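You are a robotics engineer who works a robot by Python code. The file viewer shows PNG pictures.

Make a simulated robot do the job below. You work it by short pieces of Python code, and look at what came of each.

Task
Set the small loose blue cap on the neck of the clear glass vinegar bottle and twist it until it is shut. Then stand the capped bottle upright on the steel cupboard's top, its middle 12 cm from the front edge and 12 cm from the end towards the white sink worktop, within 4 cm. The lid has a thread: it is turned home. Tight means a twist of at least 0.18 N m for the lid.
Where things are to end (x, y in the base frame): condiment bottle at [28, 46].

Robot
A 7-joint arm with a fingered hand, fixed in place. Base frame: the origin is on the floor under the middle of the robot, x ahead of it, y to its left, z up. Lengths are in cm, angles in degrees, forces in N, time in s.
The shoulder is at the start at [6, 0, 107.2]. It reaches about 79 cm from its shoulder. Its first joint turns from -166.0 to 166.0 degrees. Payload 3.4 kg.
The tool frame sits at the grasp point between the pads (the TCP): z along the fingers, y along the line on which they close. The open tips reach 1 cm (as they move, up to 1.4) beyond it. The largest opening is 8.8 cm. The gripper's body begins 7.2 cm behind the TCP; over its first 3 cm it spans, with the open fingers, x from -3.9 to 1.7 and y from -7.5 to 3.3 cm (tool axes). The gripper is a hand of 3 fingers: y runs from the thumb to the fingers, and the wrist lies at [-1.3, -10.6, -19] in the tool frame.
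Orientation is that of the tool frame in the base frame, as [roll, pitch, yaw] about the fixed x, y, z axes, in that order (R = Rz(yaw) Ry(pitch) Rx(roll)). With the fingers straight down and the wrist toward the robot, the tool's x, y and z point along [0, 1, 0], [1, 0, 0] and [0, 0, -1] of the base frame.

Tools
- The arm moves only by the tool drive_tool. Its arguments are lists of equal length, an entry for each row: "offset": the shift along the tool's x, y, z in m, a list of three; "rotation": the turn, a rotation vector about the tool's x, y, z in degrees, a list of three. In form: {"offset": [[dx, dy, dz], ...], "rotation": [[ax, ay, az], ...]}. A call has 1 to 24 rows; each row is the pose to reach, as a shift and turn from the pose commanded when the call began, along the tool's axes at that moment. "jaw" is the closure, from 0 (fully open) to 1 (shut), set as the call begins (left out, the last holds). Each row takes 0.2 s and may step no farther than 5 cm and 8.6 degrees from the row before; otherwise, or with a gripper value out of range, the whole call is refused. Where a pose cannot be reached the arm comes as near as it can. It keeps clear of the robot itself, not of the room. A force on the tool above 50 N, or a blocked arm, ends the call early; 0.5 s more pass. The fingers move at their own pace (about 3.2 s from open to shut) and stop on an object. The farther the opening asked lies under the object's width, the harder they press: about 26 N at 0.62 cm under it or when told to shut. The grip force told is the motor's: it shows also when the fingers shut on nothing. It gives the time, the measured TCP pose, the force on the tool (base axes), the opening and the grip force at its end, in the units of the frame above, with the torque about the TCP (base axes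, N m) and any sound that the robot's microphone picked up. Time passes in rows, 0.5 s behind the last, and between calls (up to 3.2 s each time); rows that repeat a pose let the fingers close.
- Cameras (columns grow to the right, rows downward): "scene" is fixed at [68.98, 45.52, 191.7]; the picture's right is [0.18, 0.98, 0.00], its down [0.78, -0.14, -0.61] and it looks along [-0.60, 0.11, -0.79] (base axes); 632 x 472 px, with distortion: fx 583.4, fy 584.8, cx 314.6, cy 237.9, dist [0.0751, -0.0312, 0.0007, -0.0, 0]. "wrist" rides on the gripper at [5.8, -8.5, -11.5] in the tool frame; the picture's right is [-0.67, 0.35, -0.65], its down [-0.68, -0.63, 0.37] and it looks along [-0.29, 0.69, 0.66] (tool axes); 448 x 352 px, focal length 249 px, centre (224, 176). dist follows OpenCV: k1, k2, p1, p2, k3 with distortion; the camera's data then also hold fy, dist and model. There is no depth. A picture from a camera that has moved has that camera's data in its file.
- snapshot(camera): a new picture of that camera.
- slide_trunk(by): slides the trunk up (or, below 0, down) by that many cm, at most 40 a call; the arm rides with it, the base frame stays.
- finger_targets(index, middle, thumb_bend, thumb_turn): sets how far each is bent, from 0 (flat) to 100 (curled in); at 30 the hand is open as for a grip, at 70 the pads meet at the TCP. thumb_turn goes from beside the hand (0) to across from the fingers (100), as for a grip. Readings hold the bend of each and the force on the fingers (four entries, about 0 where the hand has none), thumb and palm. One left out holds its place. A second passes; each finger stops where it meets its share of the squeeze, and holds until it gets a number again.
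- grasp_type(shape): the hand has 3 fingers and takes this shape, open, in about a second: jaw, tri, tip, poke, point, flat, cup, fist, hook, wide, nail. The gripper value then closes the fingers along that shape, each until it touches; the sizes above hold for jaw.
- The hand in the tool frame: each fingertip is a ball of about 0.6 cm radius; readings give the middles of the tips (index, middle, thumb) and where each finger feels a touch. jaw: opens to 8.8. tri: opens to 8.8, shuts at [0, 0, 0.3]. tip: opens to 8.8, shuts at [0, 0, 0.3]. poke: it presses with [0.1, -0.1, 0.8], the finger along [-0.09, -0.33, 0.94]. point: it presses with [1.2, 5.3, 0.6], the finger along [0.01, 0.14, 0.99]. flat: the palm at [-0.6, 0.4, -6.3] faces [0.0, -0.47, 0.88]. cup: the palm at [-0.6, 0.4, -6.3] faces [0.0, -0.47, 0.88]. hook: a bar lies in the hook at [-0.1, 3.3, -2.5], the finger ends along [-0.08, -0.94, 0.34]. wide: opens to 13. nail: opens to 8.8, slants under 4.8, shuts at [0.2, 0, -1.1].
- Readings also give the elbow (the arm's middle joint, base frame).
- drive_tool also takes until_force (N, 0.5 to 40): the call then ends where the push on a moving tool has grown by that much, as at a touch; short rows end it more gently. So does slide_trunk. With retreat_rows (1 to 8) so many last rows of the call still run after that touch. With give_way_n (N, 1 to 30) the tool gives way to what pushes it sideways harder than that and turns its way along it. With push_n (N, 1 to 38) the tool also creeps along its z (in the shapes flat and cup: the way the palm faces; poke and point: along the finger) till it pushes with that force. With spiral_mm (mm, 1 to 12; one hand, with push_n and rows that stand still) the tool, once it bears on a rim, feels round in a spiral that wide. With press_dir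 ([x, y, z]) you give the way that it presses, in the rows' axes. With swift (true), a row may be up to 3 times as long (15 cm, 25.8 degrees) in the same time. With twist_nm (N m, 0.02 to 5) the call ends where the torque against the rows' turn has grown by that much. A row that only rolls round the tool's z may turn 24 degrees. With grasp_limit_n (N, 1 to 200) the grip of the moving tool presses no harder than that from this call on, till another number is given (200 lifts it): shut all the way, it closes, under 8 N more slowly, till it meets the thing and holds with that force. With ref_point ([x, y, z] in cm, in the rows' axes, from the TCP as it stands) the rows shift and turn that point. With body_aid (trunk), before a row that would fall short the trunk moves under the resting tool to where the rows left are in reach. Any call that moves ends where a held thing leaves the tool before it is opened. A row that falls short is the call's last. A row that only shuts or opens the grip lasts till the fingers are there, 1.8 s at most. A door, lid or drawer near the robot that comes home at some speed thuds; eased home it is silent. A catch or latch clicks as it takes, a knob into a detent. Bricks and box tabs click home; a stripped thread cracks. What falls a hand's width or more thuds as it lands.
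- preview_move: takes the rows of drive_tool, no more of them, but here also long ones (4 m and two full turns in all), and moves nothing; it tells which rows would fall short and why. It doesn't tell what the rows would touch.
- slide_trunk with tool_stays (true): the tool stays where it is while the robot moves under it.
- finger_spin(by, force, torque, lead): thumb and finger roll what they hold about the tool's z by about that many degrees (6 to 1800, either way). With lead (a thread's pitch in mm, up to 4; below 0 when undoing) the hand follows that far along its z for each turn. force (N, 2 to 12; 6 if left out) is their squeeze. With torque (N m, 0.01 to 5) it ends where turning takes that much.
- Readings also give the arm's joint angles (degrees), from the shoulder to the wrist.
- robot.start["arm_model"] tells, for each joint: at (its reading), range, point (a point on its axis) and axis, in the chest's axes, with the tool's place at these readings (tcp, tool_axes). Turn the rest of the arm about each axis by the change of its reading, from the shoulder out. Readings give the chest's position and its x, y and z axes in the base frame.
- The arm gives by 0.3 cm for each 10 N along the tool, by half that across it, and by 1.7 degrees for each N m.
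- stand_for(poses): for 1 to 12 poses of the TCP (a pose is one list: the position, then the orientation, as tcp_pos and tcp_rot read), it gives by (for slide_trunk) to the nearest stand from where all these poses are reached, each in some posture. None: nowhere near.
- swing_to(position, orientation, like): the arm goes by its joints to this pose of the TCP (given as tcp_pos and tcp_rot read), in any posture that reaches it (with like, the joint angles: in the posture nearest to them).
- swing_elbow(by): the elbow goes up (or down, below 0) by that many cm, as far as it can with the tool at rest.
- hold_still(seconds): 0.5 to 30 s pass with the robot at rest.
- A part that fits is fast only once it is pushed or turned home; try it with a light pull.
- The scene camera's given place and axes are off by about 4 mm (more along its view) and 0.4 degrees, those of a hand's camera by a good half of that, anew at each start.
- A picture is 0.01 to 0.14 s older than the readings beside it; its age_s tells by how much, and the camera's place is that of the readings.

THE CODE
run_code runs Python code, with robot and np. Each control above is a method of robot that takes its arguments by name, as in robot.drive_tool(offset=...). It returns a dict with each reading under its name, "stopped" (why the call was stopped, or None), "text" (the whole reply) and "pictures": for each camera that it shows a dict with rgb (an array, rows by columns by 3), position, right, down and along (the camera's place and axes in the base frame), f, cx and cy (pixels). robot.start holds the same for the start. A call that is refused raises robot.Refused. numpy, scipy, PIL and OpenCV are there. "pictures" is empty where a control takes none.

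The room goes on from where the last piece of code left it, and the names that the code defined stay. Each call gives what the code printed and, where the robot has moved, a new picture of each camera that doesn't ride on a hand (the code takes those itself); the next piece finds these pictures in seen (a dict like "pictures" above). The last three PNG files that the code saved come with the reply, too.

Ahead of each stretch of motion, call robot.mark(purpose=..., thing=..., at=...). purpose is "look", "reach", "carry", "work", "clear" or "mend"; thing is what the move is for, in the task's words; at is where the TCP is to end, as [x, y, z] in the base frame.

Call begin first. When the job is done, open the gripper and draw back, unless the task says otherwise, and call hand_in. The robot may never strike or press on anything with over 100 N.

Request:
begin()

```text
The code runs in /workdir/runs/start0.
time: 0.0
tcp_pos: [6.07, 33.69, 126.27]
tcp_rot: [179.9, 0.1, 90.0]
contact_force: [0.3, -0.8, -0.1]
moment: [0.02, -0.02, 0.0]
gripper_width: 8.74
grasp_force: 0.0
shape: jaw
bend: [30.0, 30.0, 30.0, 97.0]
finger forces: [0.0, 0.0, 0.0, 0.1, 0.0, 0.1]
fingertips: [[0.45, 4.93, 0.11], [-0.88, 4.99, 0.28], [0.02, -4.91, 0.09]]
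joint angles: [-121.7, 4.2, -15.1, 69.0, -37.8, 113.7, 93.1]
elbow: [4.03, 5.07, 132.57]
trunk travel left (down, up): [-54.5, 4.5]
chest position: [-0.08, -0.01, 107.18]
chest axes: [[1.0, -0.0004, 0.0011], [0.0004, 1.0, -0.001], [-0.0011, 0.001, 1.0]]
at 0 s; pictures: scene
```

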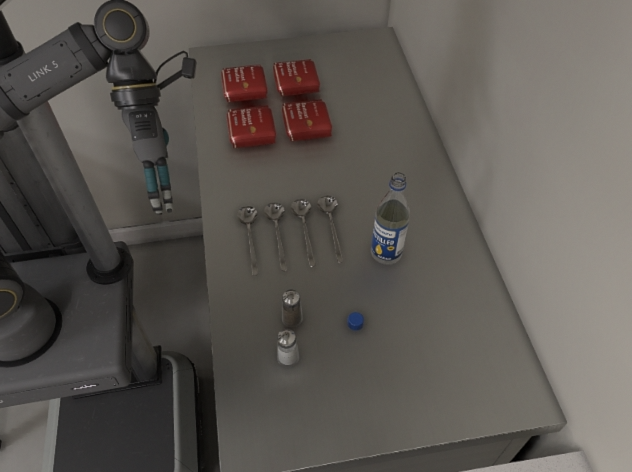

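```python
from PIL import Image
import cv2, json
s=robot.start
for k,v in s.items():
    if k not in('pictures','text'): print(k,v)
p=s['pictures']
for c in p:
    print(c,{k:v for k,v in p[c].items() if k!='rgb'})
sc=robot.snapshot(camera='scene')['pictures']['scene']
w=robot.snapshot(camera='wrist')['pictures']['wrist']
print({k:v for k,v in w.items() if k!='rgb'})
Image.fromarray(sc['rgb']).resize((1264,944),Image.LANCZOS).save('scene.png')
Image.fromarray(w['rgb']).resize((896,704),Image.LANCZOS).save('wrist.png')
Image.fromarray(sc['rgb'][160:380,260:440]).resize((900,1100),Image.LANCZOS).save('crop.png')
```

```text
stopped None
time 0.0
tcp_pos [6.07, 33.69, 126.27]
tcp_rot [179.9, 0.1, 90.0]
contact_force [0.3, -0.8, -0.1]
moment [0.02, -0.02, 0.0]
gripper_width 8.74
grasp_force 0.0
shape jaw
bend [30.0, 30.0, 30.0, 97.0]
finger forces [0.0, 0.0, 0.0, 0.1, 0.0, 0.1]
fingertips [[0.45, 4.93, 0.11], [-0.88, 4.99, 0.28], [0.02, -4.91, 0.09]]
joint angles [-121.7, 4.2, -15.1, 69.0, -37.8, 113.7, 93.1]
elbow [4.03, 5.07, 132.57]
trunk travel left (down, up) [-54.5, 4.5]
chest position [-0.08, -0.01, 107.18]
chest axes [[1.0, -0.0004, 0.0011], [0.0004, 1.0, -0.001], [-0.0011, 0.001, 1.0]]
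arm_model {'at': [-121.74, 4.18, -15.06, 69.02, -37.79, 113.68, 93.06], 'range': [[-164.0, 164.0], [-84.0, 118.0], [-147.0, 147.0], [2.0, 147.0], [-164.0, 164.0], [-115.0, 115.0], [-172.0, 172.0]], 'point': [[6.1, -0.1, -15.32], [6.11, -0.11, 0.03], [5.82, 0.36, 7.82], [4.16, 4.75, 25.76], [1.61, 12.86, 31.95], [-4.31, 32.17, 38.13], [-0.1, 32.17, 32.54]], 'axis': [[-0.0011, 0.001, -1.0], [-0.8504, -0.5261, 0.0003], [-0.0373, 0.0609, 0.9974], [-0.9576, -0.2877, -0.0182], [-0.2802, 0.9142, 0.2927], [-0.7981, -0.0524, -0.6003], [0.6011, 0.0007, -0.7992]], 'slides': [False, False, False, False, False, False, False], 'tcp': [6.26, 33.46, 19.14], 'tool_axes': [[0.0003, 1.0, 0.0011], [1.0, -0.0003, -0.001], [-0.001, 0.0011, -1.0]]}
scene {'position': array([ 68.98,  45.52, 191.7 ]), 'right': array([0.1772, 0.9842, 0.    ]), 'down': array([ 0.7808, -0.1405, -0.6088]), 'along': array([-0.5992,  0.1078, -0.7933]), 'f': 583.4, 'cx': 314.6, 'cy': 237.9, 'fy': 584.8, 'dist': array([ 0.0751, -0.0312,  0.0007, -0.    ,  0.    ]), 'model': 'radial', 'age_s': 0.095}
wrist {'position': array([ -2.62,  39.5 , 137.63]), 'right': array([ 0.3463, -0.6702,  0.6564]), 'down': array([-0.6292, -0.685 , -0.3674]), 'along': array([ 0.6958, -0.2859, -0.6589]), 'f': 248.9, 'cx': 224.0, 'cy': 176.0, 'age_s': 0.042}
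{'position': array([ -2.62,  39.5 , 137.63]), 'right': array([ 0.3463, -0.6702,  0.6564]), 'down': array([-0.6292, -0.685 , -0.3674]), 'along': array([ 0.6958, -0.2859, -0.6589]), 'f': 248.9, 'cx': 224.0, 'cy': 176.0, 'age_s': 0.042}
at 0 s; pictures: scene.png, wrist.png, crop.png
```

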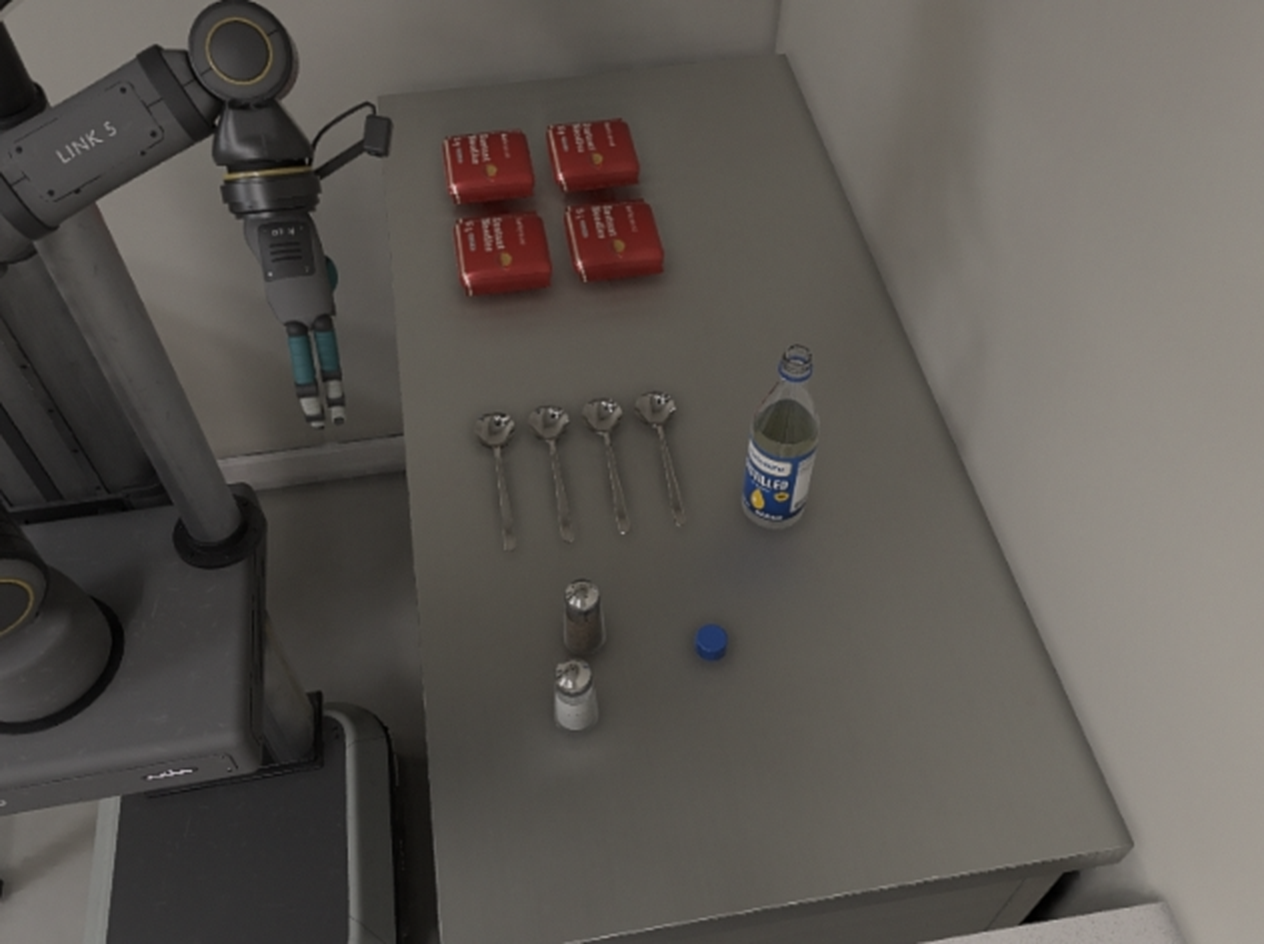

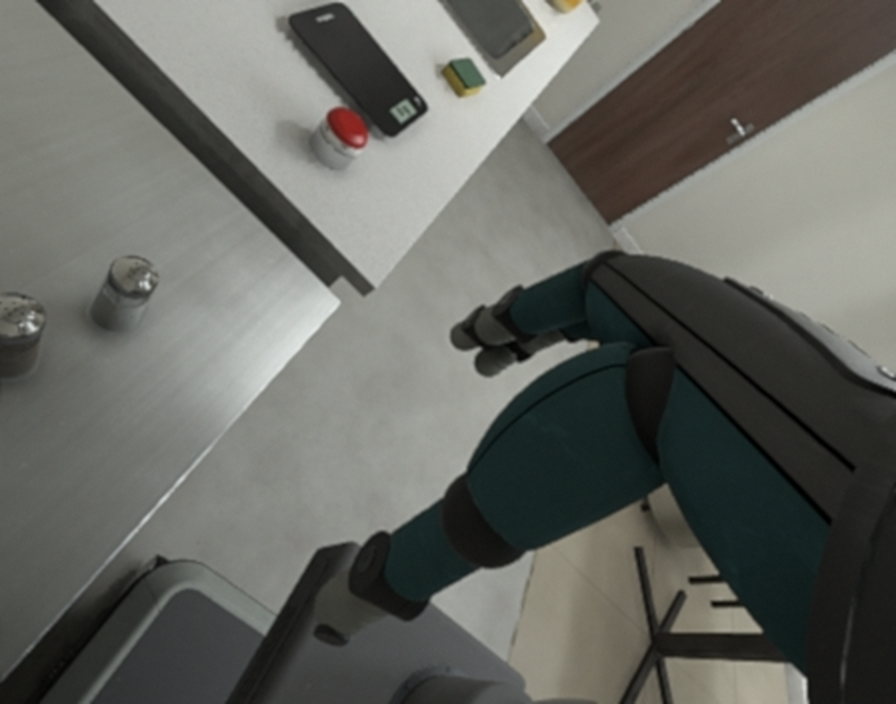

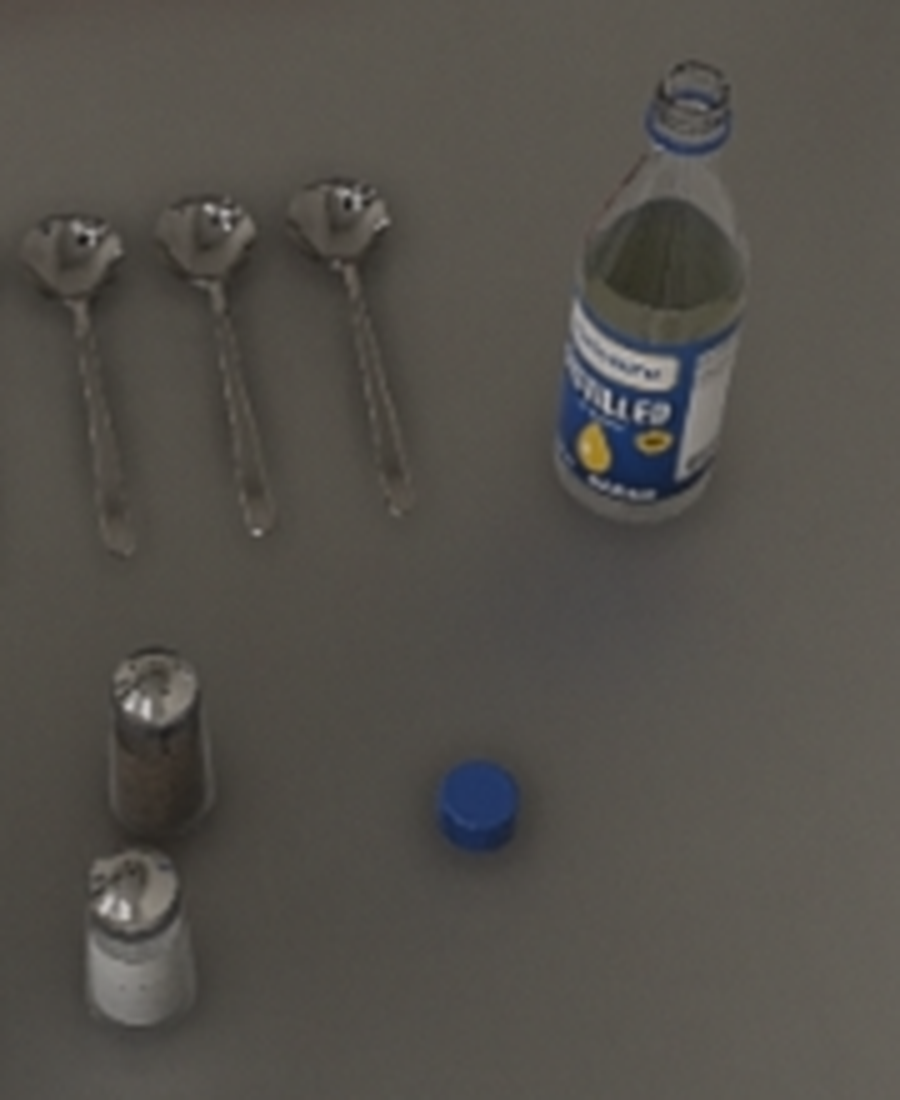

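```python
from scipy.spatial.transform import Rotation as Rot
from scipy.optimize import least_squares
np.set_printoptions(precision=2,suppress=True)
def camR(c): return np.array([c['right'],c['down'],c['along']],float)
def Kd(c):
    K=np.array([[c['f'],0,c['cx']],[0,c.get('fy',c['f']),c['cy']],[0,0,1.]])
    return K,np.array(c.get('dist',np.zeros(5)),float)
def ray(c,u,v):
    K,d=Kd(c)
    x=cv2.undistortPoints(np.array([[[u,v]]],float),K,d)[0,0]
    r=camR(c).T@np.array([x[0],x[1],1]); return np.array(c['position'],float),r/np.linalg.norm(r)
def proj(c,P):
    K,d=Kd(c); P=np.atleast_2d(P).astype(float)
    X=(P-c['position'])@camR(c).T
    return cv2.projectPoints(X,np.zeros(3),np.zeros(3),K,d)[0][:,0]
def onz(c,u,v,z):
    o,r=ray(c,u,v); return o+r*(z-o[2])/r[2]
def tri(*obs):
    A=np.zeros((3,3));b=np.zeros(3);rs=[]
    for c,u,v in obs:
        o,r=ray(c,u,v);M=np.eye(3)-np.outer(r,r);A+=M;b+=M@o;rs.append((o,M))
    P=np.linalg.solve(A,b);return P,[round(float(np.linalg.norm(M@(P-o))),2) for o,M in rs]
def crop(c,u0,v0,u1,v1,s,name,pts=None):
    im=np.array(Image.fromarray(c['rgb'][v0:v1,u0:u1]).resize(((u1-u0)*s,(v1-v0)*s),Image.BICUBIC))
    if pts is not None:
        for u,v in pts: cv2.circle(im,(int(round((u-u0+.5)*s)),int(round((v-v0+.5)*s))),1,(255,0,0),-1)
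    Image.fromarray(im).save(name)
sc0,w0=sc,w
print('salt top',tri((sc,260+135/5-.5,160+880/5-.5),(w,136/2-.5,273/2-.5)))
print('pepper top',tri((sc,260+157/5-.5,160+680/5-.5),(w,18/2-.5,314/2-.5)))
for z in (80,85,88,90,92,95):
    print(z,'scene edge',onz(sc,189,48,z),onz(sc,220,470,z),'end',onz(sc,566,423,z),onz(sc,285,470,z),'wrist corner',onz(w,170,151,z),onz(w,0,341,z))
```

```text
salt top (array([19.5 , 49.13, 98.92]), [0.24, 0.24])
pepper top (array([11.64, 51.04, 99.12]), [0.35, 0.35])
80 scene edge [-97.04  34.9   80.  ] [34.15 34.18 80.  ] end [ 36.94 100.16  80.  ] [36.32 45.88 80.  ] wrist corner [48.94 34.09 80.  ] [-3.89 34.22 80.  ]
85 scene edge [-89.61  35.38  85.  ] [35.71 34.68 85.  ] end [38.37 97.71 85.  ] [37.78 45.86 85.  ] wrist corner [44.46 34.56 85.  ] [-3.78 34.68 85.  ]
88 scene edge [-85.15  35.66  88.  ] [36.64 34.99 88.  ] end [39.23 96.24 88.  ] [38.66 45.85 88.  ] wrist corner [41.78 34.85 88.  ] [-3.72 34.95 88.  ]
90 scene edge [-82.18  35.85  90.  ] [37.27 35.19 90.  ] end [39.81 95.26 90.  ] [39.24 45.85 90.  ] wrist corner [39.99 35.03 90.  ] [-3.67 35.13 90.  ]
92 scene edge [-79.2   36.04  92.  ] [37.89 35.4  92.  ] end [40.38 94.29 92.  ] [39.83 45.84 92.  ] wrist corner [38.2  35.22 92.  ] [-3.63 35.32 92.  ]
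95 scene edge [-74.75  36.33  95.  ] [38.82 35.7  95.  ] end [41.24 92.82 95.  ] [40.7  45.83 95.  ] wrist corner [35.52 35.5  95.  ] [-3.56 35.59 95.  ]
at 0 s; pictures: none, as the robot has not moved
```

```python
ims=[robot.snapshot(camera='scene')['pictures']['scene']['rgb'].astype(float) for i in range(8)]
sc0=dict(sc); sc0['rgb']=np.clip(np.mean(ims,0)*1.5,0,255).astype(np.uint8)
crop(sc0,365,165,420,275,10,'b.png')
crop(sc0,338,303,374,339,20,'c.png')
for z in (90.7,92.5): print(onz(sc,260+479/5-.5,160+800/5-.5,z))
print(onz(sc,260+633/5-.5,160+460/5-.5,90.7))
for z in (108,110,112,114,116): print(onz(sc,260+694/5-.5,160+88/5-.5,z))
```

```text
[13.98 63.55 90.7 ]
[14.96 63.23 92.5 ]
[-0.99 73.67 90.7 ]
[ -6.09  75.7  108.  ]
[ -4.3   74.98 110.  ]
[ -2.5   74.26 112.  ]
[ -0.71  73.54 114.  ]
[  1.08  72.82 116.  ]
at 0 s; pictures: b.png, c.png
```

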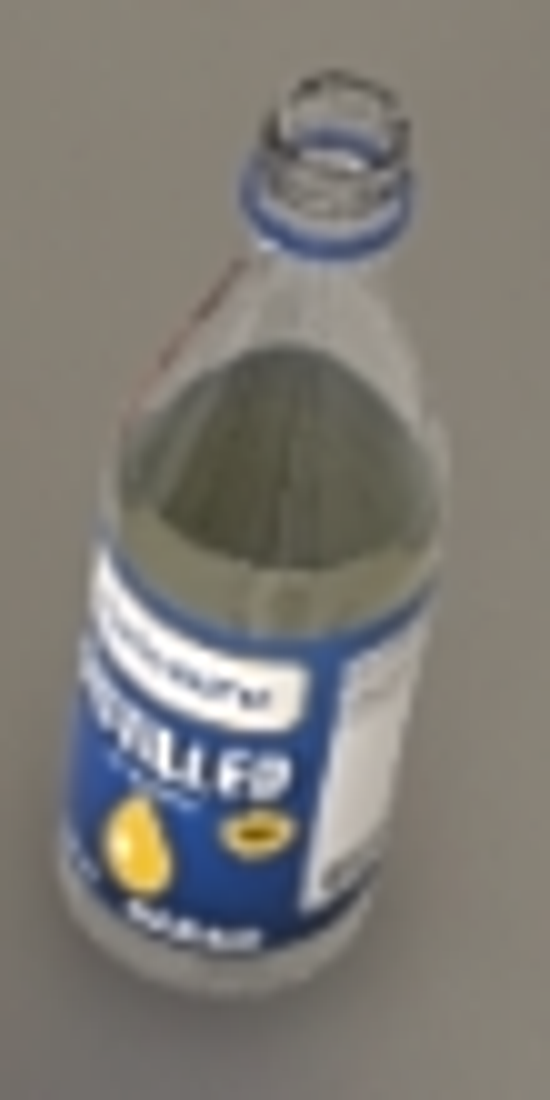

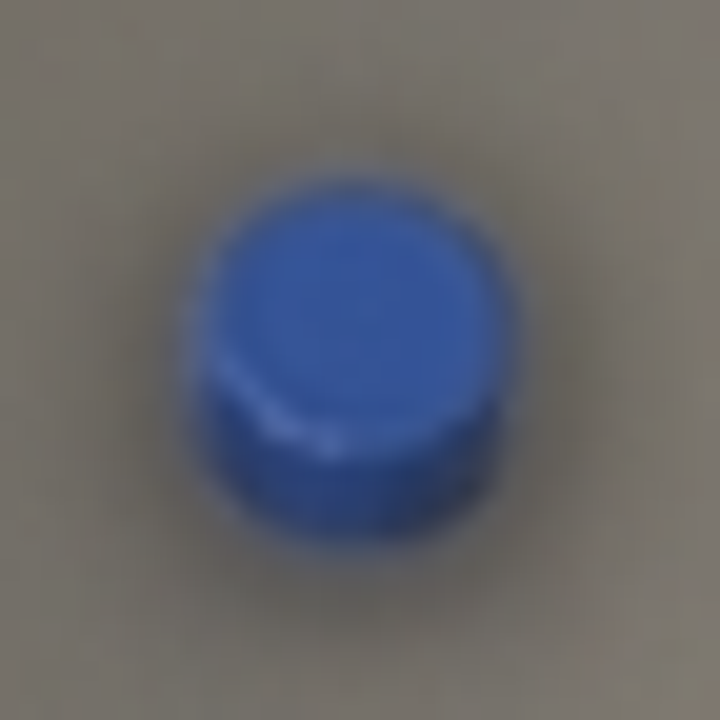

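```python
ZT=90.7
def Rrpy(r): return Rot.from_euler('xyz',r,degrees=True).as_matrix()
def rpy(R): return Rot.from_matrix(R).as_euler('xyz',degrees=True)
def Rz(a): return Rot.from_euler('z',a,degrees=True).as_matrix()
def Rdown(az):  # az: heading of the tool's y in the base frame
    return Rz(az)@np.array([[0,1,0],[1,0,0],[0,0,-1.]]).T
def Rside(az,p): # az: heading of tool z, p: pitch down
    c,s_=np.cos(np.radians(p)),np.sin(np.radians(p))
    z=np.array([c,0,-s_]);x=np.array([s_,0,c]);y=np.cross(z,x)
    return Rz(az)@np.array([x,y,z]).T
def rows(P0,R0,poses):
    off=[(R0.T@(np.array(P)-P0)/100).tolist() for P,R in poses]
    rot=[Rot.from_matrix(R0.T@R).as_rotvec(degrees=True).tolist() for P,R in poses]
    return dict(offset=off,rotation=rot)
print(robot.stand_for(poses=[[-1,73.7,114.5]+list(rpy(Rdown(95)))])['text'])
print(robot.stand_for(poses=[[15,63.2,92.4]+list(rpy(Rdown(85)))])['text'])
print(robot.stand_for(poses=[[-1,74.5,103]+list(rpy(Rside(120,20)))])['text'])
am=s['arm_model']
def fk(q):
    M=np.eye(4);pts=[]
    for i in range(7):
        a=np.array(am['axis'][i]);a=a/np.linalg.norm(a);p_=np.array(am['point'][i])
        pts.append((M@np.r_[p_,1])[:3])
        R=Rot.from_rotvec(a*np.radians(q[i]-am['at'][i])).as_matrix()
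        T=np.eye(4);T[:3,:3]=R;T[:3,3]=p_-R@p_;M=M@T
    return (M@np.r_[am['tcp'],1])[:3],M[:3,:3]@np.array(am['tool_axes']).T,np.array(pts)
lo,hi=np.array(am['range']).T
def ik(P,R,q0,zc=107.2):
    P=np.array(P)-[0,0,zc]
    def f(q):
        p_,r_,_=fk(q);return np.r_[p_-P,Rot.from_matrix(r_@R.T).as_rotvec()*30,(q-q0)*.001]
    r=least_squares(f,np.clip(q0,lo+.1,hi-.1),bounds=(lo,hi));return r.x,np.linalg.norm(r.fun[:6])
q0=np.array(s['joint angles'])
for W in [(29,54),(28,46),(20,41.5),(12,42),(6,56)]:
    az0=np.degrees(np.arctan2(W[1],W[0]-6));q=q0
    for a in np.linspace(0,az0,5): q,e=ik([*W,114.3],Rdown(a),q,111.5)
    out=[]
    for sg in(1,-1):
        qq=q;a=az0
        while abs(a-az0)<200:
            q2,e=ik([*W,114.3],Rdown(a+sg*5),qq,111.5)
            if e>.05:break
            qq=q2;a+=sg*5
        out.append((round(a),qq.round()))
    print(W,out)
for n,(u,v) in dict(sp1=(254,274),sp2=(285,270),sp3=(312,266),sp4=(340,262),b1=(248,214),b4=(328,203),salt=(288,355),pep=(292,316)).items(): print(n,onz(sc,u,v,ZT))
```

```text
by: None
by: 0.0
by: 0.0
(29, 54) [(112, array([-48.,  56.,  38.,  27.,  -4.,  76., -47.])), (7, array([-77.,  56.,  -2.,  22., -32.,  88.,  66.]))]
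(28, 46) [(149, array([-48.,  50.,  14.,  32.,  26.,  99., -88.])), (-36, array([-83.,  53., -23.,  28., -19., 109.,  98.]))]
(20, 41.5) [(191, array([ -63.,   42.,   -2.,   45.,   32.,  115., -122.])), (-54, array([-97.,  41., -29.,  52., -12., 113., 121.]))]
(12, 42) [(207, array([ -71.,   40.,    3.,   50.,   27.,  115., -126.])), (-48, array([-107.,   38.,  -27.,   55.,  -13.,  114.,  127.]))]
(6, 56) [(150, array([-68.,  57.,  48.,  27.,  -7.,  85., -60.])), (15, array([-100.,   56.,    3.,   22.,  -40.,   98.,   80.]))]
sp1 [-0.25 45.16 90.7 ]
sp2 [-0.09 51.65 90.7 ]
sp3 [-0.09 57.39 90.7 ]
sp4 [-0.05 63.4  90.7 ]
b1 [-16.62  45.69  90.7 ]
b4 [-16.64  64.04  90.7 ]
salt [19.14 49.39 90.7 ]
pep [11.   51.41 90.7 ]
at 0 s; pictures: scene
```

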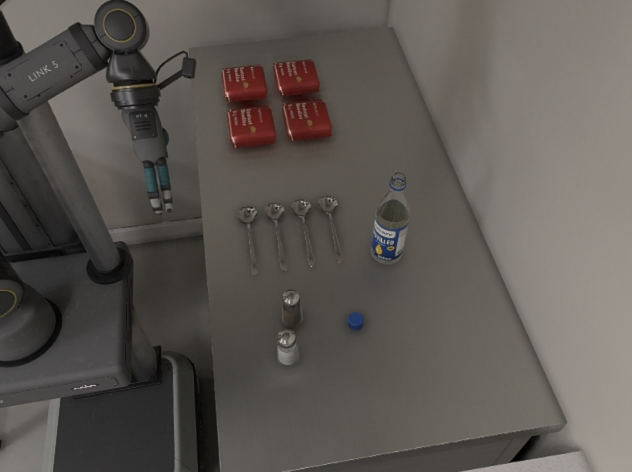

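```python
def circ(C,r,n=48):
    t=np.linspace(0,2*np.pi,n,endpoint=False);return np.c_[C[0]+r*np.cos(t),C[1]+r*np.sin(t),np.full(n,C[2])]
B=np.array([-1.0,73.7])
def bottle_pts(B,zt=ZT): return np.vstack([circ([*B,zt+h],r) for h,r in[(0.3,3.25),(10.5,3.3),(14,3.3),(21.3,1.55),(23,1.25)]])
crop(sc0,365,165,420,275,10,'b.png',proj(sc0,bottle_pts(B)))
P0=np.array(s['tcp_pos']);R0=Rrpy(s['tcp_rot'])
Rg=Rside(120,20);d=np.array([np.cos(np.radians(120)),np.sin(np.radians(120)),0])
G=np.r_[B,ZT+12]+0.6*d
W=np.array([28.5,52.2])
poses=[(G-10*Rg[:,2],Rg),(G,Rg),(G+[0,0,4.4],Rg),(np.r_[W,ZT+16.4],Rside(100,20)),(np.r_[W,ZT+12],Rside(100,20)),([27,45,113],Rside(110,35)),([16,58,108],Rdown(60)),([15,63.2,92.4],Rdown(65))]
print(robot.preview_move(**rows(P0,R0,poses))['text'])
```

```text
would fall short: row 1 (row 1: joint 7 at its end (1 is at the shoulder); short by 6.4 cm and 12.0 degrees; another posture of the arm reaches the last pose; with body_aid the robot looks for a place from which the rows are in reach)
fingertips at the last pose, as now bent (base frame): [[16.6, 67.8, 92.2], [17.9, 67.3, 92.1], [12.9, 58.6, 92.3]]
at 0 s; pictures: scene, b.png
```

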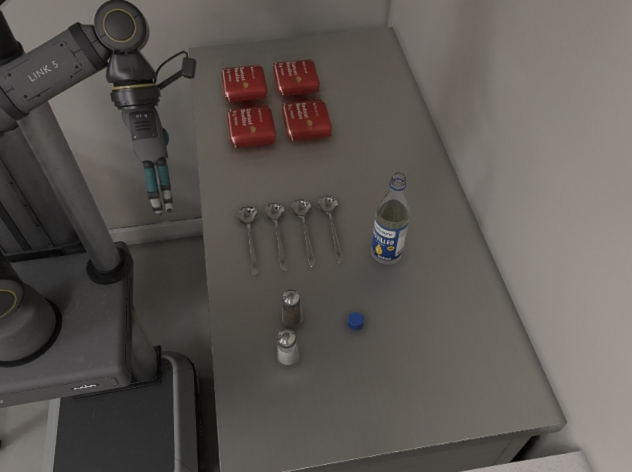

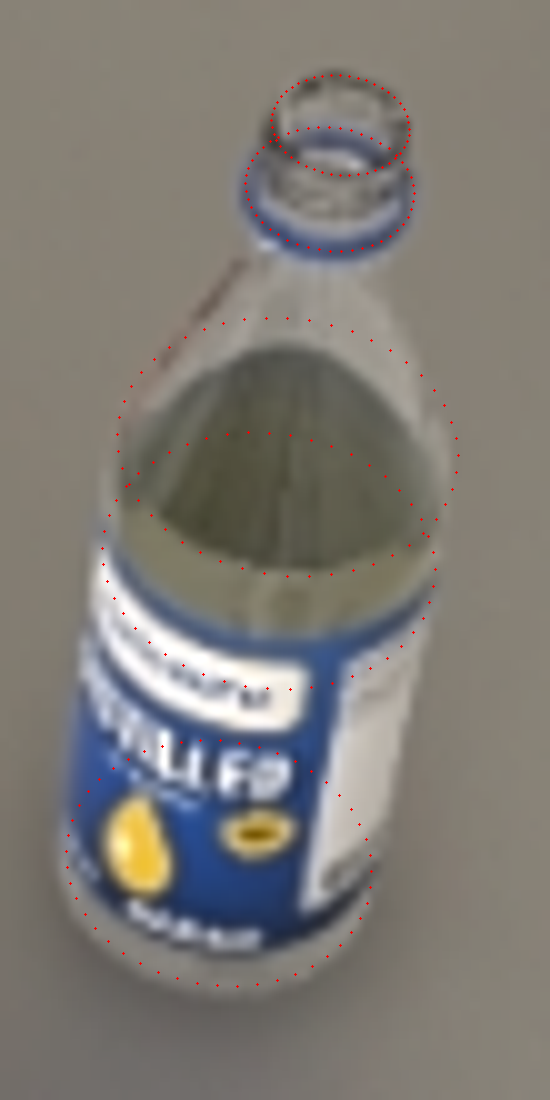

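```python
from scipy.spatial.transform import Slerp
B=np.array([-1.0,73.6])
def hd(a): return np.array([np.cos(np.radians(a)),np.sin(np.radians(a)),0])
for az in (100,110,120,130,140):
  for pt in (20,30,40):
    Rg=Rside(az,pt);G=np.r_[B,ZT+12]+0.6*hd(az)
    poses=[(G-9*Rg[:,2],Rg),(G,Rg),(G+[0,0,4.4],Rg),(np.r_[W,ZT+16.4],Rside(az-25,pt)),(np.r_[W,ZT+12],Rside(az-25,pt)),([24,48,116],Rside(115,50)),([16,58,108],Rdown(60)),([15,63.2,92.4],Rdown(65))]
    t=robot.preview_move(**rows(P0,R0,poses))['text'].split('\n')[0]
    wr=G+Rg@np.array([-1.3,-10.6,-19])
    print(az,pt,round(np.linalg.norm(wr-[6,0,107.2]),1),t[:200])
```

```text
100 20 56.2 would fall short: row 1 (row 1: the arm would meet the robot's body; short by 7.5 cm and 14.0 degrees; another posture of the arm reaches the last pose; with body_aid the robot looks for a place from 
100 30 57.5 would fall short: row 3 (row 3: the arm is stretched; short by 2.2 cm and 0.0 degrees; another posture of the arm reaches the last pose; with body_aid the robot looks for a place from which the rows a
100 40 59.5 would fall short: row 2, 3 (row 2: the arm is stretched; short by 2.8 cm and 0.0 degrees; another posture of the arm reaches the last pose; with body_aid the robot looks for a place from which the row
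110 20 54.5 would fall short: row 1, 2, 3, 4, 5, 6 (row 1: joint 7 at its end (1 is at the shoulder); short by 6.5 cm and 12.0 degrees; another posture of the arm reaches the last pose; with body_aid the robot lo
110 30 55.8 every row is in reach
110 40 57.7 would fall short: row 3 (row 3: the arm is stretched; short by 4.5 cm and 0.0 degrees; another posture of the arm reaches the last pose; with body_aid the robot looks for a place from which the rows a
120 20 53.5 would fall short: row 1 (row 1: the arm would meet the robot's body; short by 6.5 cm and 12.0 degrees; another posture of the arm reaches the last pose; with body_aid the robot looks for a place from 
120 30 54.7 every row is in reach
120 40 56.6 every row is in reach
130 20 53.4 would fall short: row 6 (row 6: the arm can't take that pose from this posture; short by 6.8 cm and 15.0 degrees; another posture of the arm reaches the last pose; with body_aid the robot looks for a 
130 30 54.5 would fall short: row 6 (row 6: the arm can't take that pose from this posture; short by 8.0 cm and 13.0 degrees; another posture of the arm reaches the last pose; with body_aid the robot looks for a 
130 40 56.1 every row is in reach
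140 20 54.1 every row is in reach
140 30 55.0 every row is in reach
140 40 56.4 every row is in reach
at 0 s; pictures: scene
```

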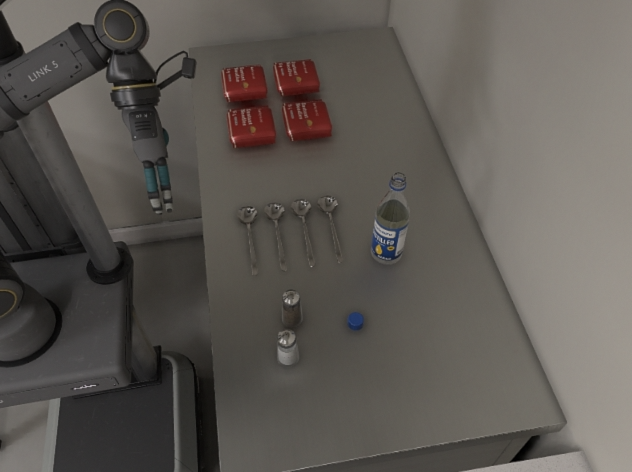

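```python
from scipy.spatial.transform import RotationSpline
from scipy.special import comb
cur=dict(P=P0.copy(),R=R0.copy())
def bez(ctrl,t):
    ctrl=np.array(ctrl,float);n=len(ctrl)-1
    return sum(comb(n,i)*(1-t)**(n-i)*t**i*ctrl[i] for i in range(n+1))
def bezR(Rs,t):
    Rs=list(Rs)
    while len(Rs)>1: Rs=[a@Rot.from_rotvec(t*Rot.from_matrix(a.T@b).as_rotvec()).as_matrix() for a,b in zip(Rs,Rs[1:])]
    return Rs[0]
def ease(n):
    v=np.minimum(1,np.minimum(np.arange(1,n+1),np.arange(n,0,-1))/3.);return np.cumsum(v)/v.sum()
def path(Ps,Rs,step=4.,ang=8.,nmin=2):
    Ps=[cur['P']]+list(Ps);Rs=[cur['R']]+list(Rs)
    for n in range(nmin,80):
        ps=[(bez(Ps,t),bezR(Rs,t)) for t in np.r_[0,ease(n)]]
        if all(np.linalg.norm(a[0]-b[0])<=step and np.degrees(Rot.from_matrix(a[1].T@b[1]).magnitude())<=ang for a,b in zip(ps,ps[1:])): return ps[1:]
def show(r,keys=('stopped','time','tcp_pos','tcp_rot','contact_force','moment','gripper_width','grasp_force','finger forces','fingertips','joint angles','elbow','trunk travel left (down, up)')):
    print(r['text'])
def go(ps,**kw):
    global last
    r=robot.drive_tool(**rows(cur['P'],cur['R'],ps),**kw);last=r
    Pm,Rm=np.array(r['tcp_pos']),Rrpy(r['tcp_rot'])
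    if r['stopped'] or 'push_n' in kw or 'give_way_n' in kw or np.linalg.norm(Pm-ps[-1][0])>.6: cur.update(P=Pm,R=Rm)
    else: cur.update(P=np.array(ps[-1][0],float),R=ps[-1][1])
    show(r);return r
def pre(ps): 
    t=robot.preview_move(**rows(cur['P'],cur['R'],ps))['text'].split('\n')[0];print(len(ps),t);return t.startswith('every')
def snap(cam,n=4):
    cs=[robot.snapshot(camera=cam)['pictures'][cam] for i in range(n)]
    c=dict(cs[-1]);c['rgb']=np.mean([x['rgb'] for x in cs],0).round().astype(np.uint8);return c
def full(c,name,pts=None,s=2): crop(c,0,0,c['rgb'].shape[1],c['rgb'].shape[0],s,name,pts)
Rg=Rside(120,30);G=np.r_[B,ZT+12]+0.5*hd(120)
Pp=G-10*Rg[:,2]
ps=path([Pp-10*Rg[:,2],Pp],[Rg])
if pre(ps+[(G,Rg)]):
    robot.mark(purpose='reach',thing='vinegar bottle',at=G.tolist())
    go(ps)
    w1=snap('wrist');sc1=snap('scene')
    full(w1,'wrist.png',proj(w1,bottle_pts(B)),3)
```

```text
17 every row is in reach
time: 5.3
tcp_pos: [3.11, 66.52, 107.63]
tcp_rot: [-179.5, -60.1, 119.2]
contact_force: [0.4, -0.6, 0.0]
moment: [0.02, 0.03, 0.04]
gripper_width: 8.75
grasp_force: 0.2
shape: jaw
bend: [30.0, 30.0, 30.0, 97.0]
finger forces: [0.0, 0.0, 0.0, 0.0, 0.1, 0.0]
fingertips: [[0.45, 4.93, 0.11], [-0.88, 4.99, 0.28], [0.02, -4.91, 0.09]]
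joint angles: [-79.4, 34.8, 20.5, 83.5, -104.7, 21.3, 172.9]
elbow: [8.04, 17.6, 126.72]
joints allow a turn about the tool's z of: [0.0, 0.0]
trunk travel left (down, up): [-54.5, 4.5]
chest position: [-0.07, 0.04, 107.21]
chest axes: [[1.0, 0.0, 0.0009], [0.0, 1.0, -0.0015], [-0.0009, 0.0015, 1.0]]
at 5 s; pictures: scene, wrist.png
```

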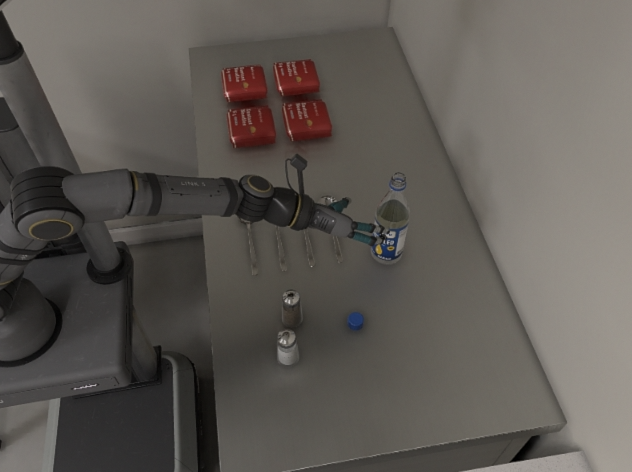

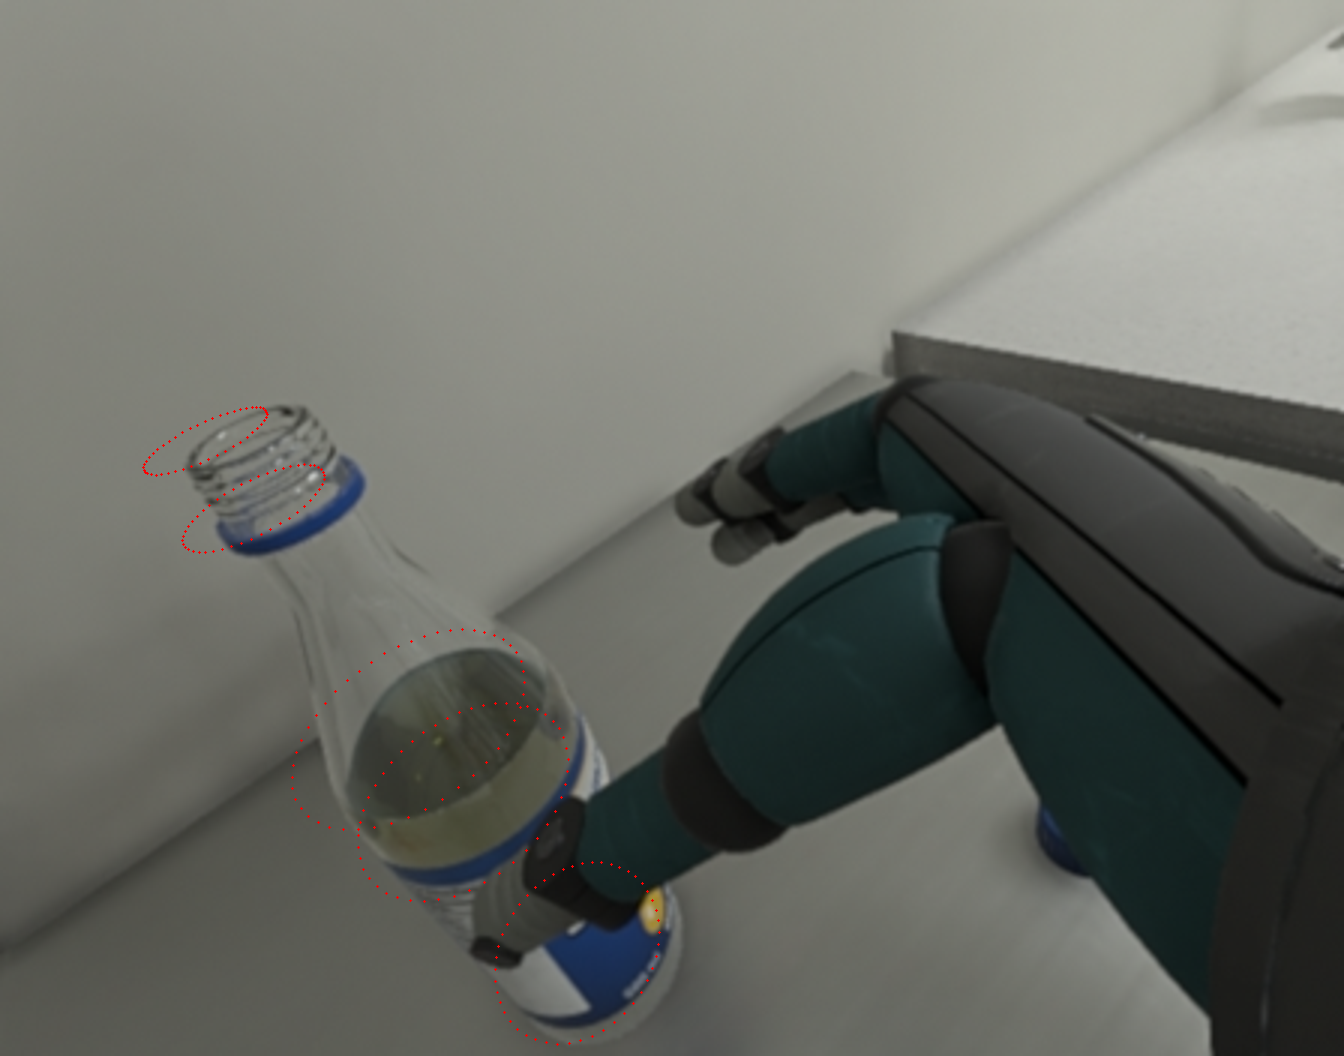

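```python
def tips(r): return np.array(r['tcp_pos'])+np.array(r['fingertips'])@Rrpy(r['tcp_rot']).T
r1=last
print('tips in wrist (3x):',(proj(w1,tips(r1))+.5)*3)
print('mouth',tri((sc0,365+33.7-.5,165+12.2-.5),(w1,248/3-.5,440/3-.5)))
print('ring',tri((sc0,365+32.7-.5,165+19.3-.5),(w1,292/3-.5,505/3-.5)))
print('base',tri((sc0,365+21.4-.5,165+86.6-.5),(w1,590/3-.5,950/3-.5)))
crop(sc0,140,180,190,230,16,'c.png',proj(sc0,tips(s)))
crop(sc1,320,180,410,260,10,'b.png',proj(sc1,tips(r1)))
full(w1,'wrist.png',proj(w1,tips(r1)),3)
print(w1['position'])
```

```text
tips in wrist (3x): [[705.31 515.63]
 [735.72 552.65]
 [524.36 914.55]]
mouth (array([ -0.63,  73.49, 113.63]), [0.39, 0.39])
ring (array([ -0.59,  73.49, 111.9 ]), [0.31, 0.31])
base (array([-0.8 , 73.37, 90.88]), [0.24, 0.24])
[ -0.73  56.23 118.61]
at 5 s; pictures: c.png, b.png, wrist.png
```

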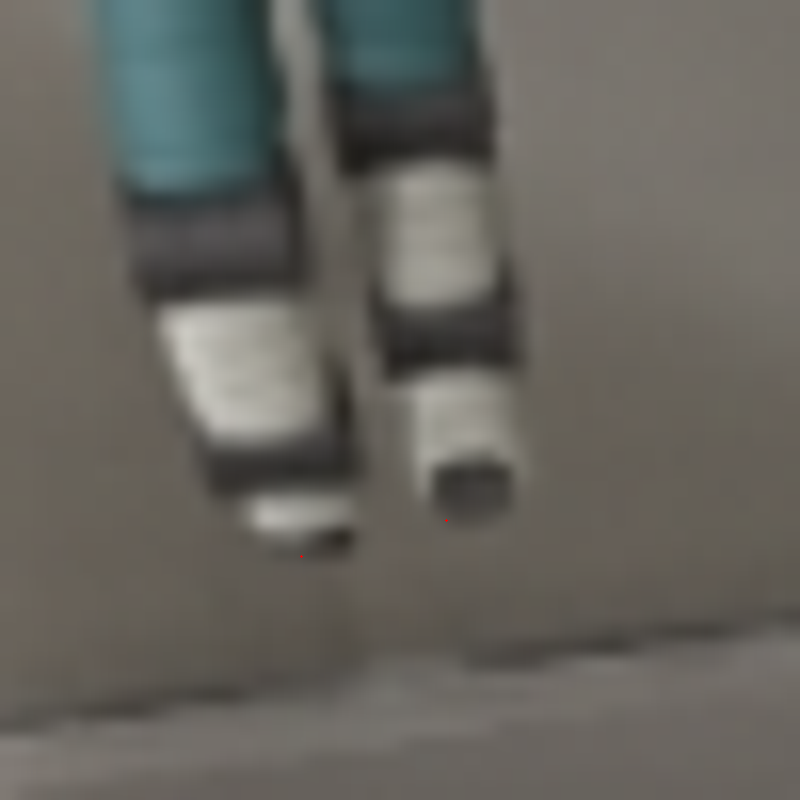

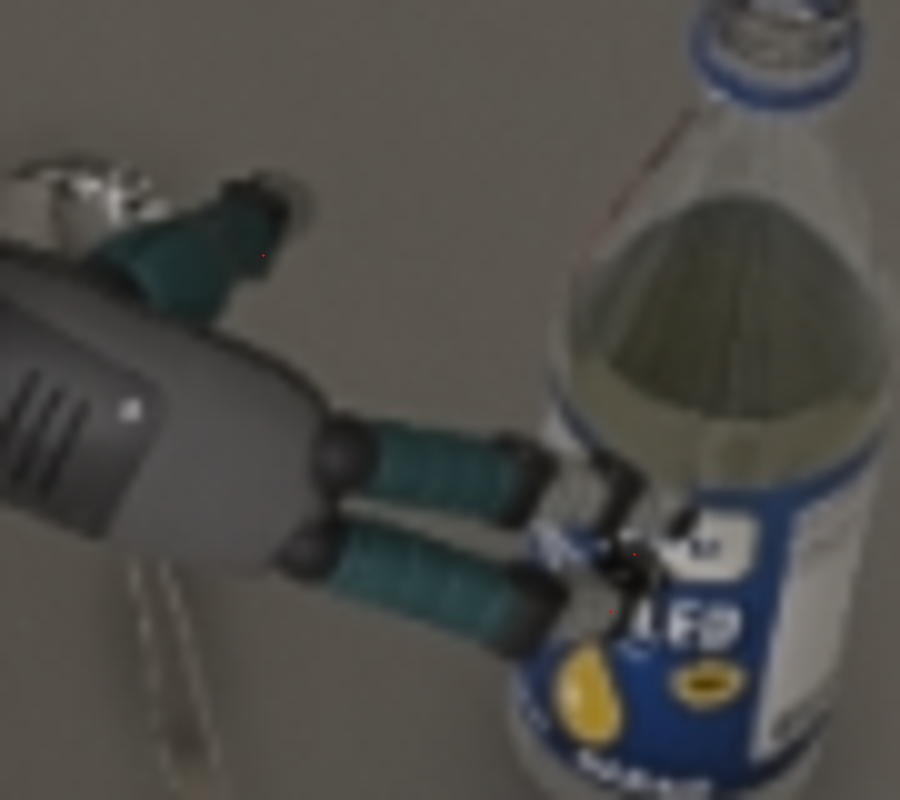

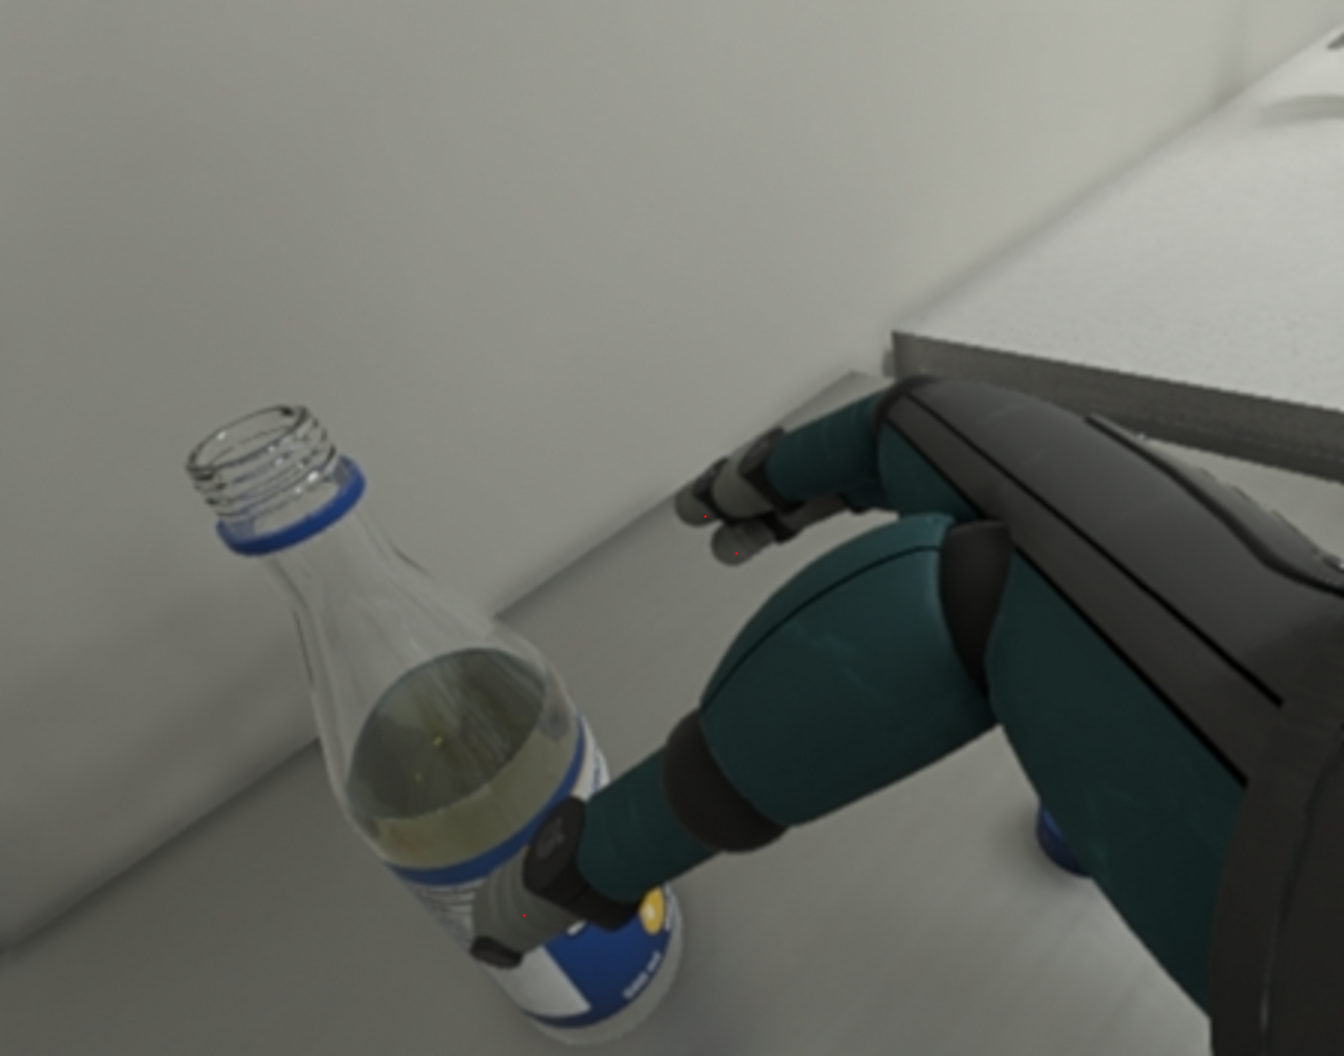

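```python
def fix(c): c=dict(c);c['cx']=314.6+1.3;c['cy']=237.9-2.8;return c
print('ring',tri((fix(sc0),365+32.7-.5,165+19.3-.5),(w1,292/3-.5,505/3-.5)))
print('base',tri((fix(sc0),365+21.4-.5,165+86.6-.5),(w1,590/3-.5,950/3-.5)))
B=np.array([-0.3,73.25])
G=np.r_[B,ZT+11.3]+0.3*hd(120)
ps=path([G],[Rg],step=2.5)
if pre(ps):
    robot.mark(purpose='reach',thing='vinegar bottle',at=G.tolist())
    r=go(ps)
    w2=snap('wrist');full(w2,'wrist.png',proj(w2,bottle_pts(B)),2)
    sc2=snap('scene');crop(sc2,340,165,430,275,8,'b.png')
```

```text
ring (array([ -0.42,  73.26, 111.77]), [0.04, 0.04])
base (array([-0.69, 73.33, 90.4 ]), [0.06, 0.06])
6 every row is in reach
time: 6.9
tcp_pos: [-0.39, 73.54, 101.94]
tcp_rot: [-179.6, -60.1, 119.4]
contact_force: [-0.1, -0.1, -0.4]
moment: [-0.02, 0.01, 0.0]
gripper_width: 8.75
grasp_force: 0.0
shape: jaw
bend: [30.0, 30.0, 30.0, 97.0]
finger forces: [0.0, 0.1, 0.0, 0.0, 0.1, 0.0]
fingertips: [[0.45, 4.93, 0.11], [-0.88, 4.99, 0.28], [0.02, -4.91, 0.09]]
joint angles: [-86.8, 57.8, 21.5, 55.7, -97.5, 24.9, 159.5]
elbow: [5.98, 23.57, 118.35]
joints allow a turn about the tool's z of: [30.0, -10.0]
trunk travel left (down, up): [-54.5, 4.5]
chest position: [0.0, 0.14, 107.17]
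chest axes: [[1.0, 0.0, 0.0011], [0.0, 1.0, -0.0018], [-0.0011, 0.0018, 1.0]]
at 7 s; pictures: scene, wrist.png, b.png
```

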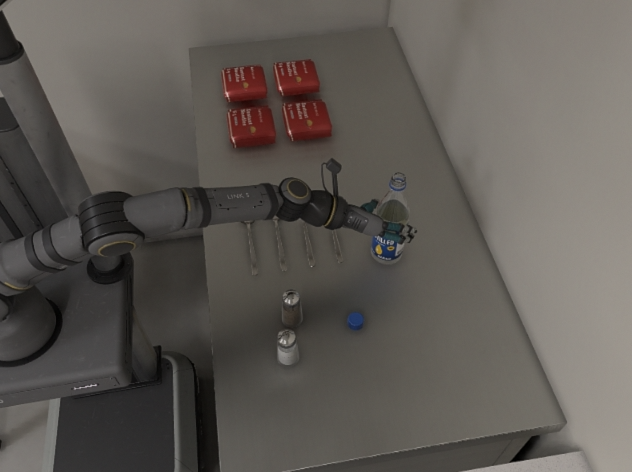

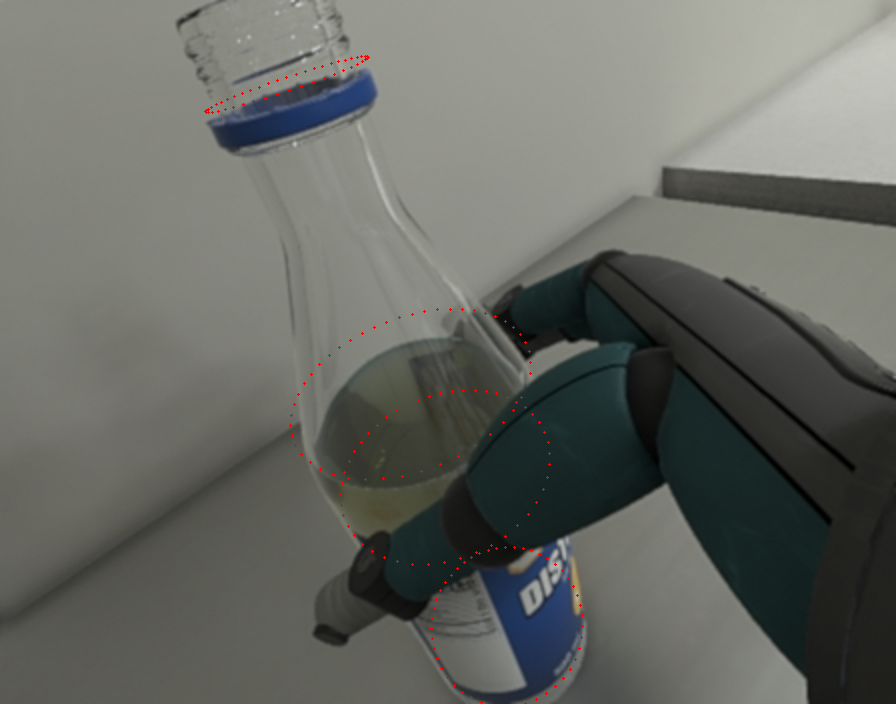

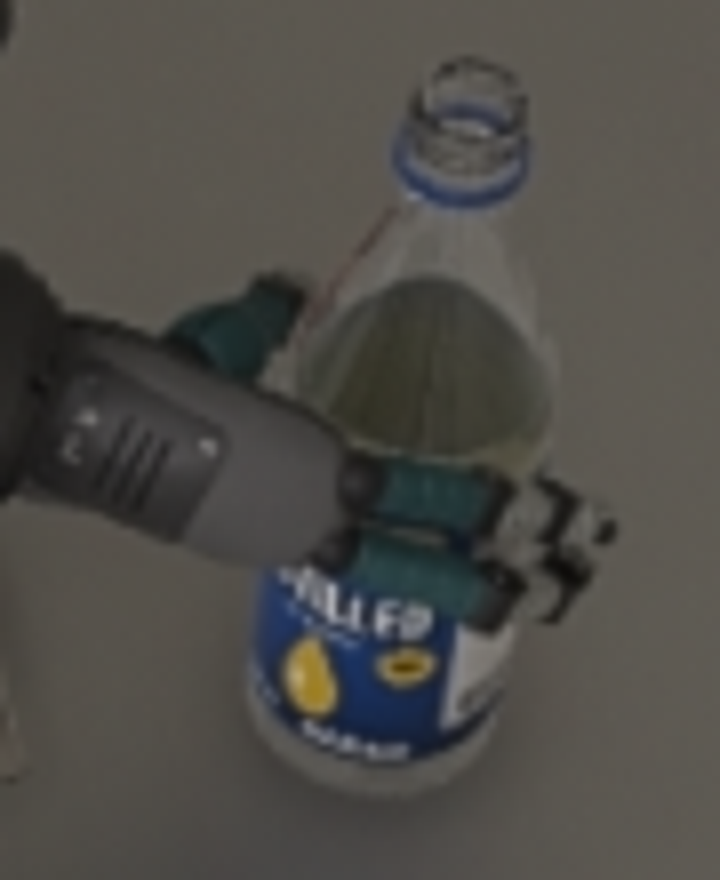

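```python
r=go([(cur['P'],cur['R'])],jaw=1.0)
w3=snap('wrist');full(w3,'wrist.png',proj(w3,bottle_pts(B)),2)
```

```text
time: 8.8
tcp_pos: [-0.43, 73.41, 101.97]
tcp_rot: [-179.6, -60.1, 119.4]
contact_force: [-0.7, 0.8, -0.7]
mean force: [-0.34, -0.01, -0.1]
moment: [0.0, -0.06, 0.01]
gripper_width: 5.41
grasp_force: 25.7
shape: jaw
bend: [45.0, 43.0, 48.0, 99.0]
finger forces: [16.2, 9.4, 0.0, 0.0, 26.2, 0.0]
fingertips: [[0.53, 3.33, 0.32], [-0.92, 3.6, 0.22], [-0.05, -3.57, 0.28]]
touch: [[0.5, 3.16, -0.05], [-0.93, 3.15, 0.32], [-0.03, -3.13, 0.11]]
joint angles: [-86.9, 57.9, 21.4, 55.6, -97.6, 24.9, 159.6]
elbow: [6.2, 23.71, 118.14]
joints allow a turn about the tool's z of: [30.0, -10.0]
trunk travel left (down, up): [-54.5, 4.5]
chest position: [-0.01, 0.13, 107.17]
chest axes: [[1.0, 0.0, 0.0012], [0.0, 1.0, -0.0017], [-0.0012, 0.0017, 1.0]]
at 9 s; pictures: scene, wrist.png
```

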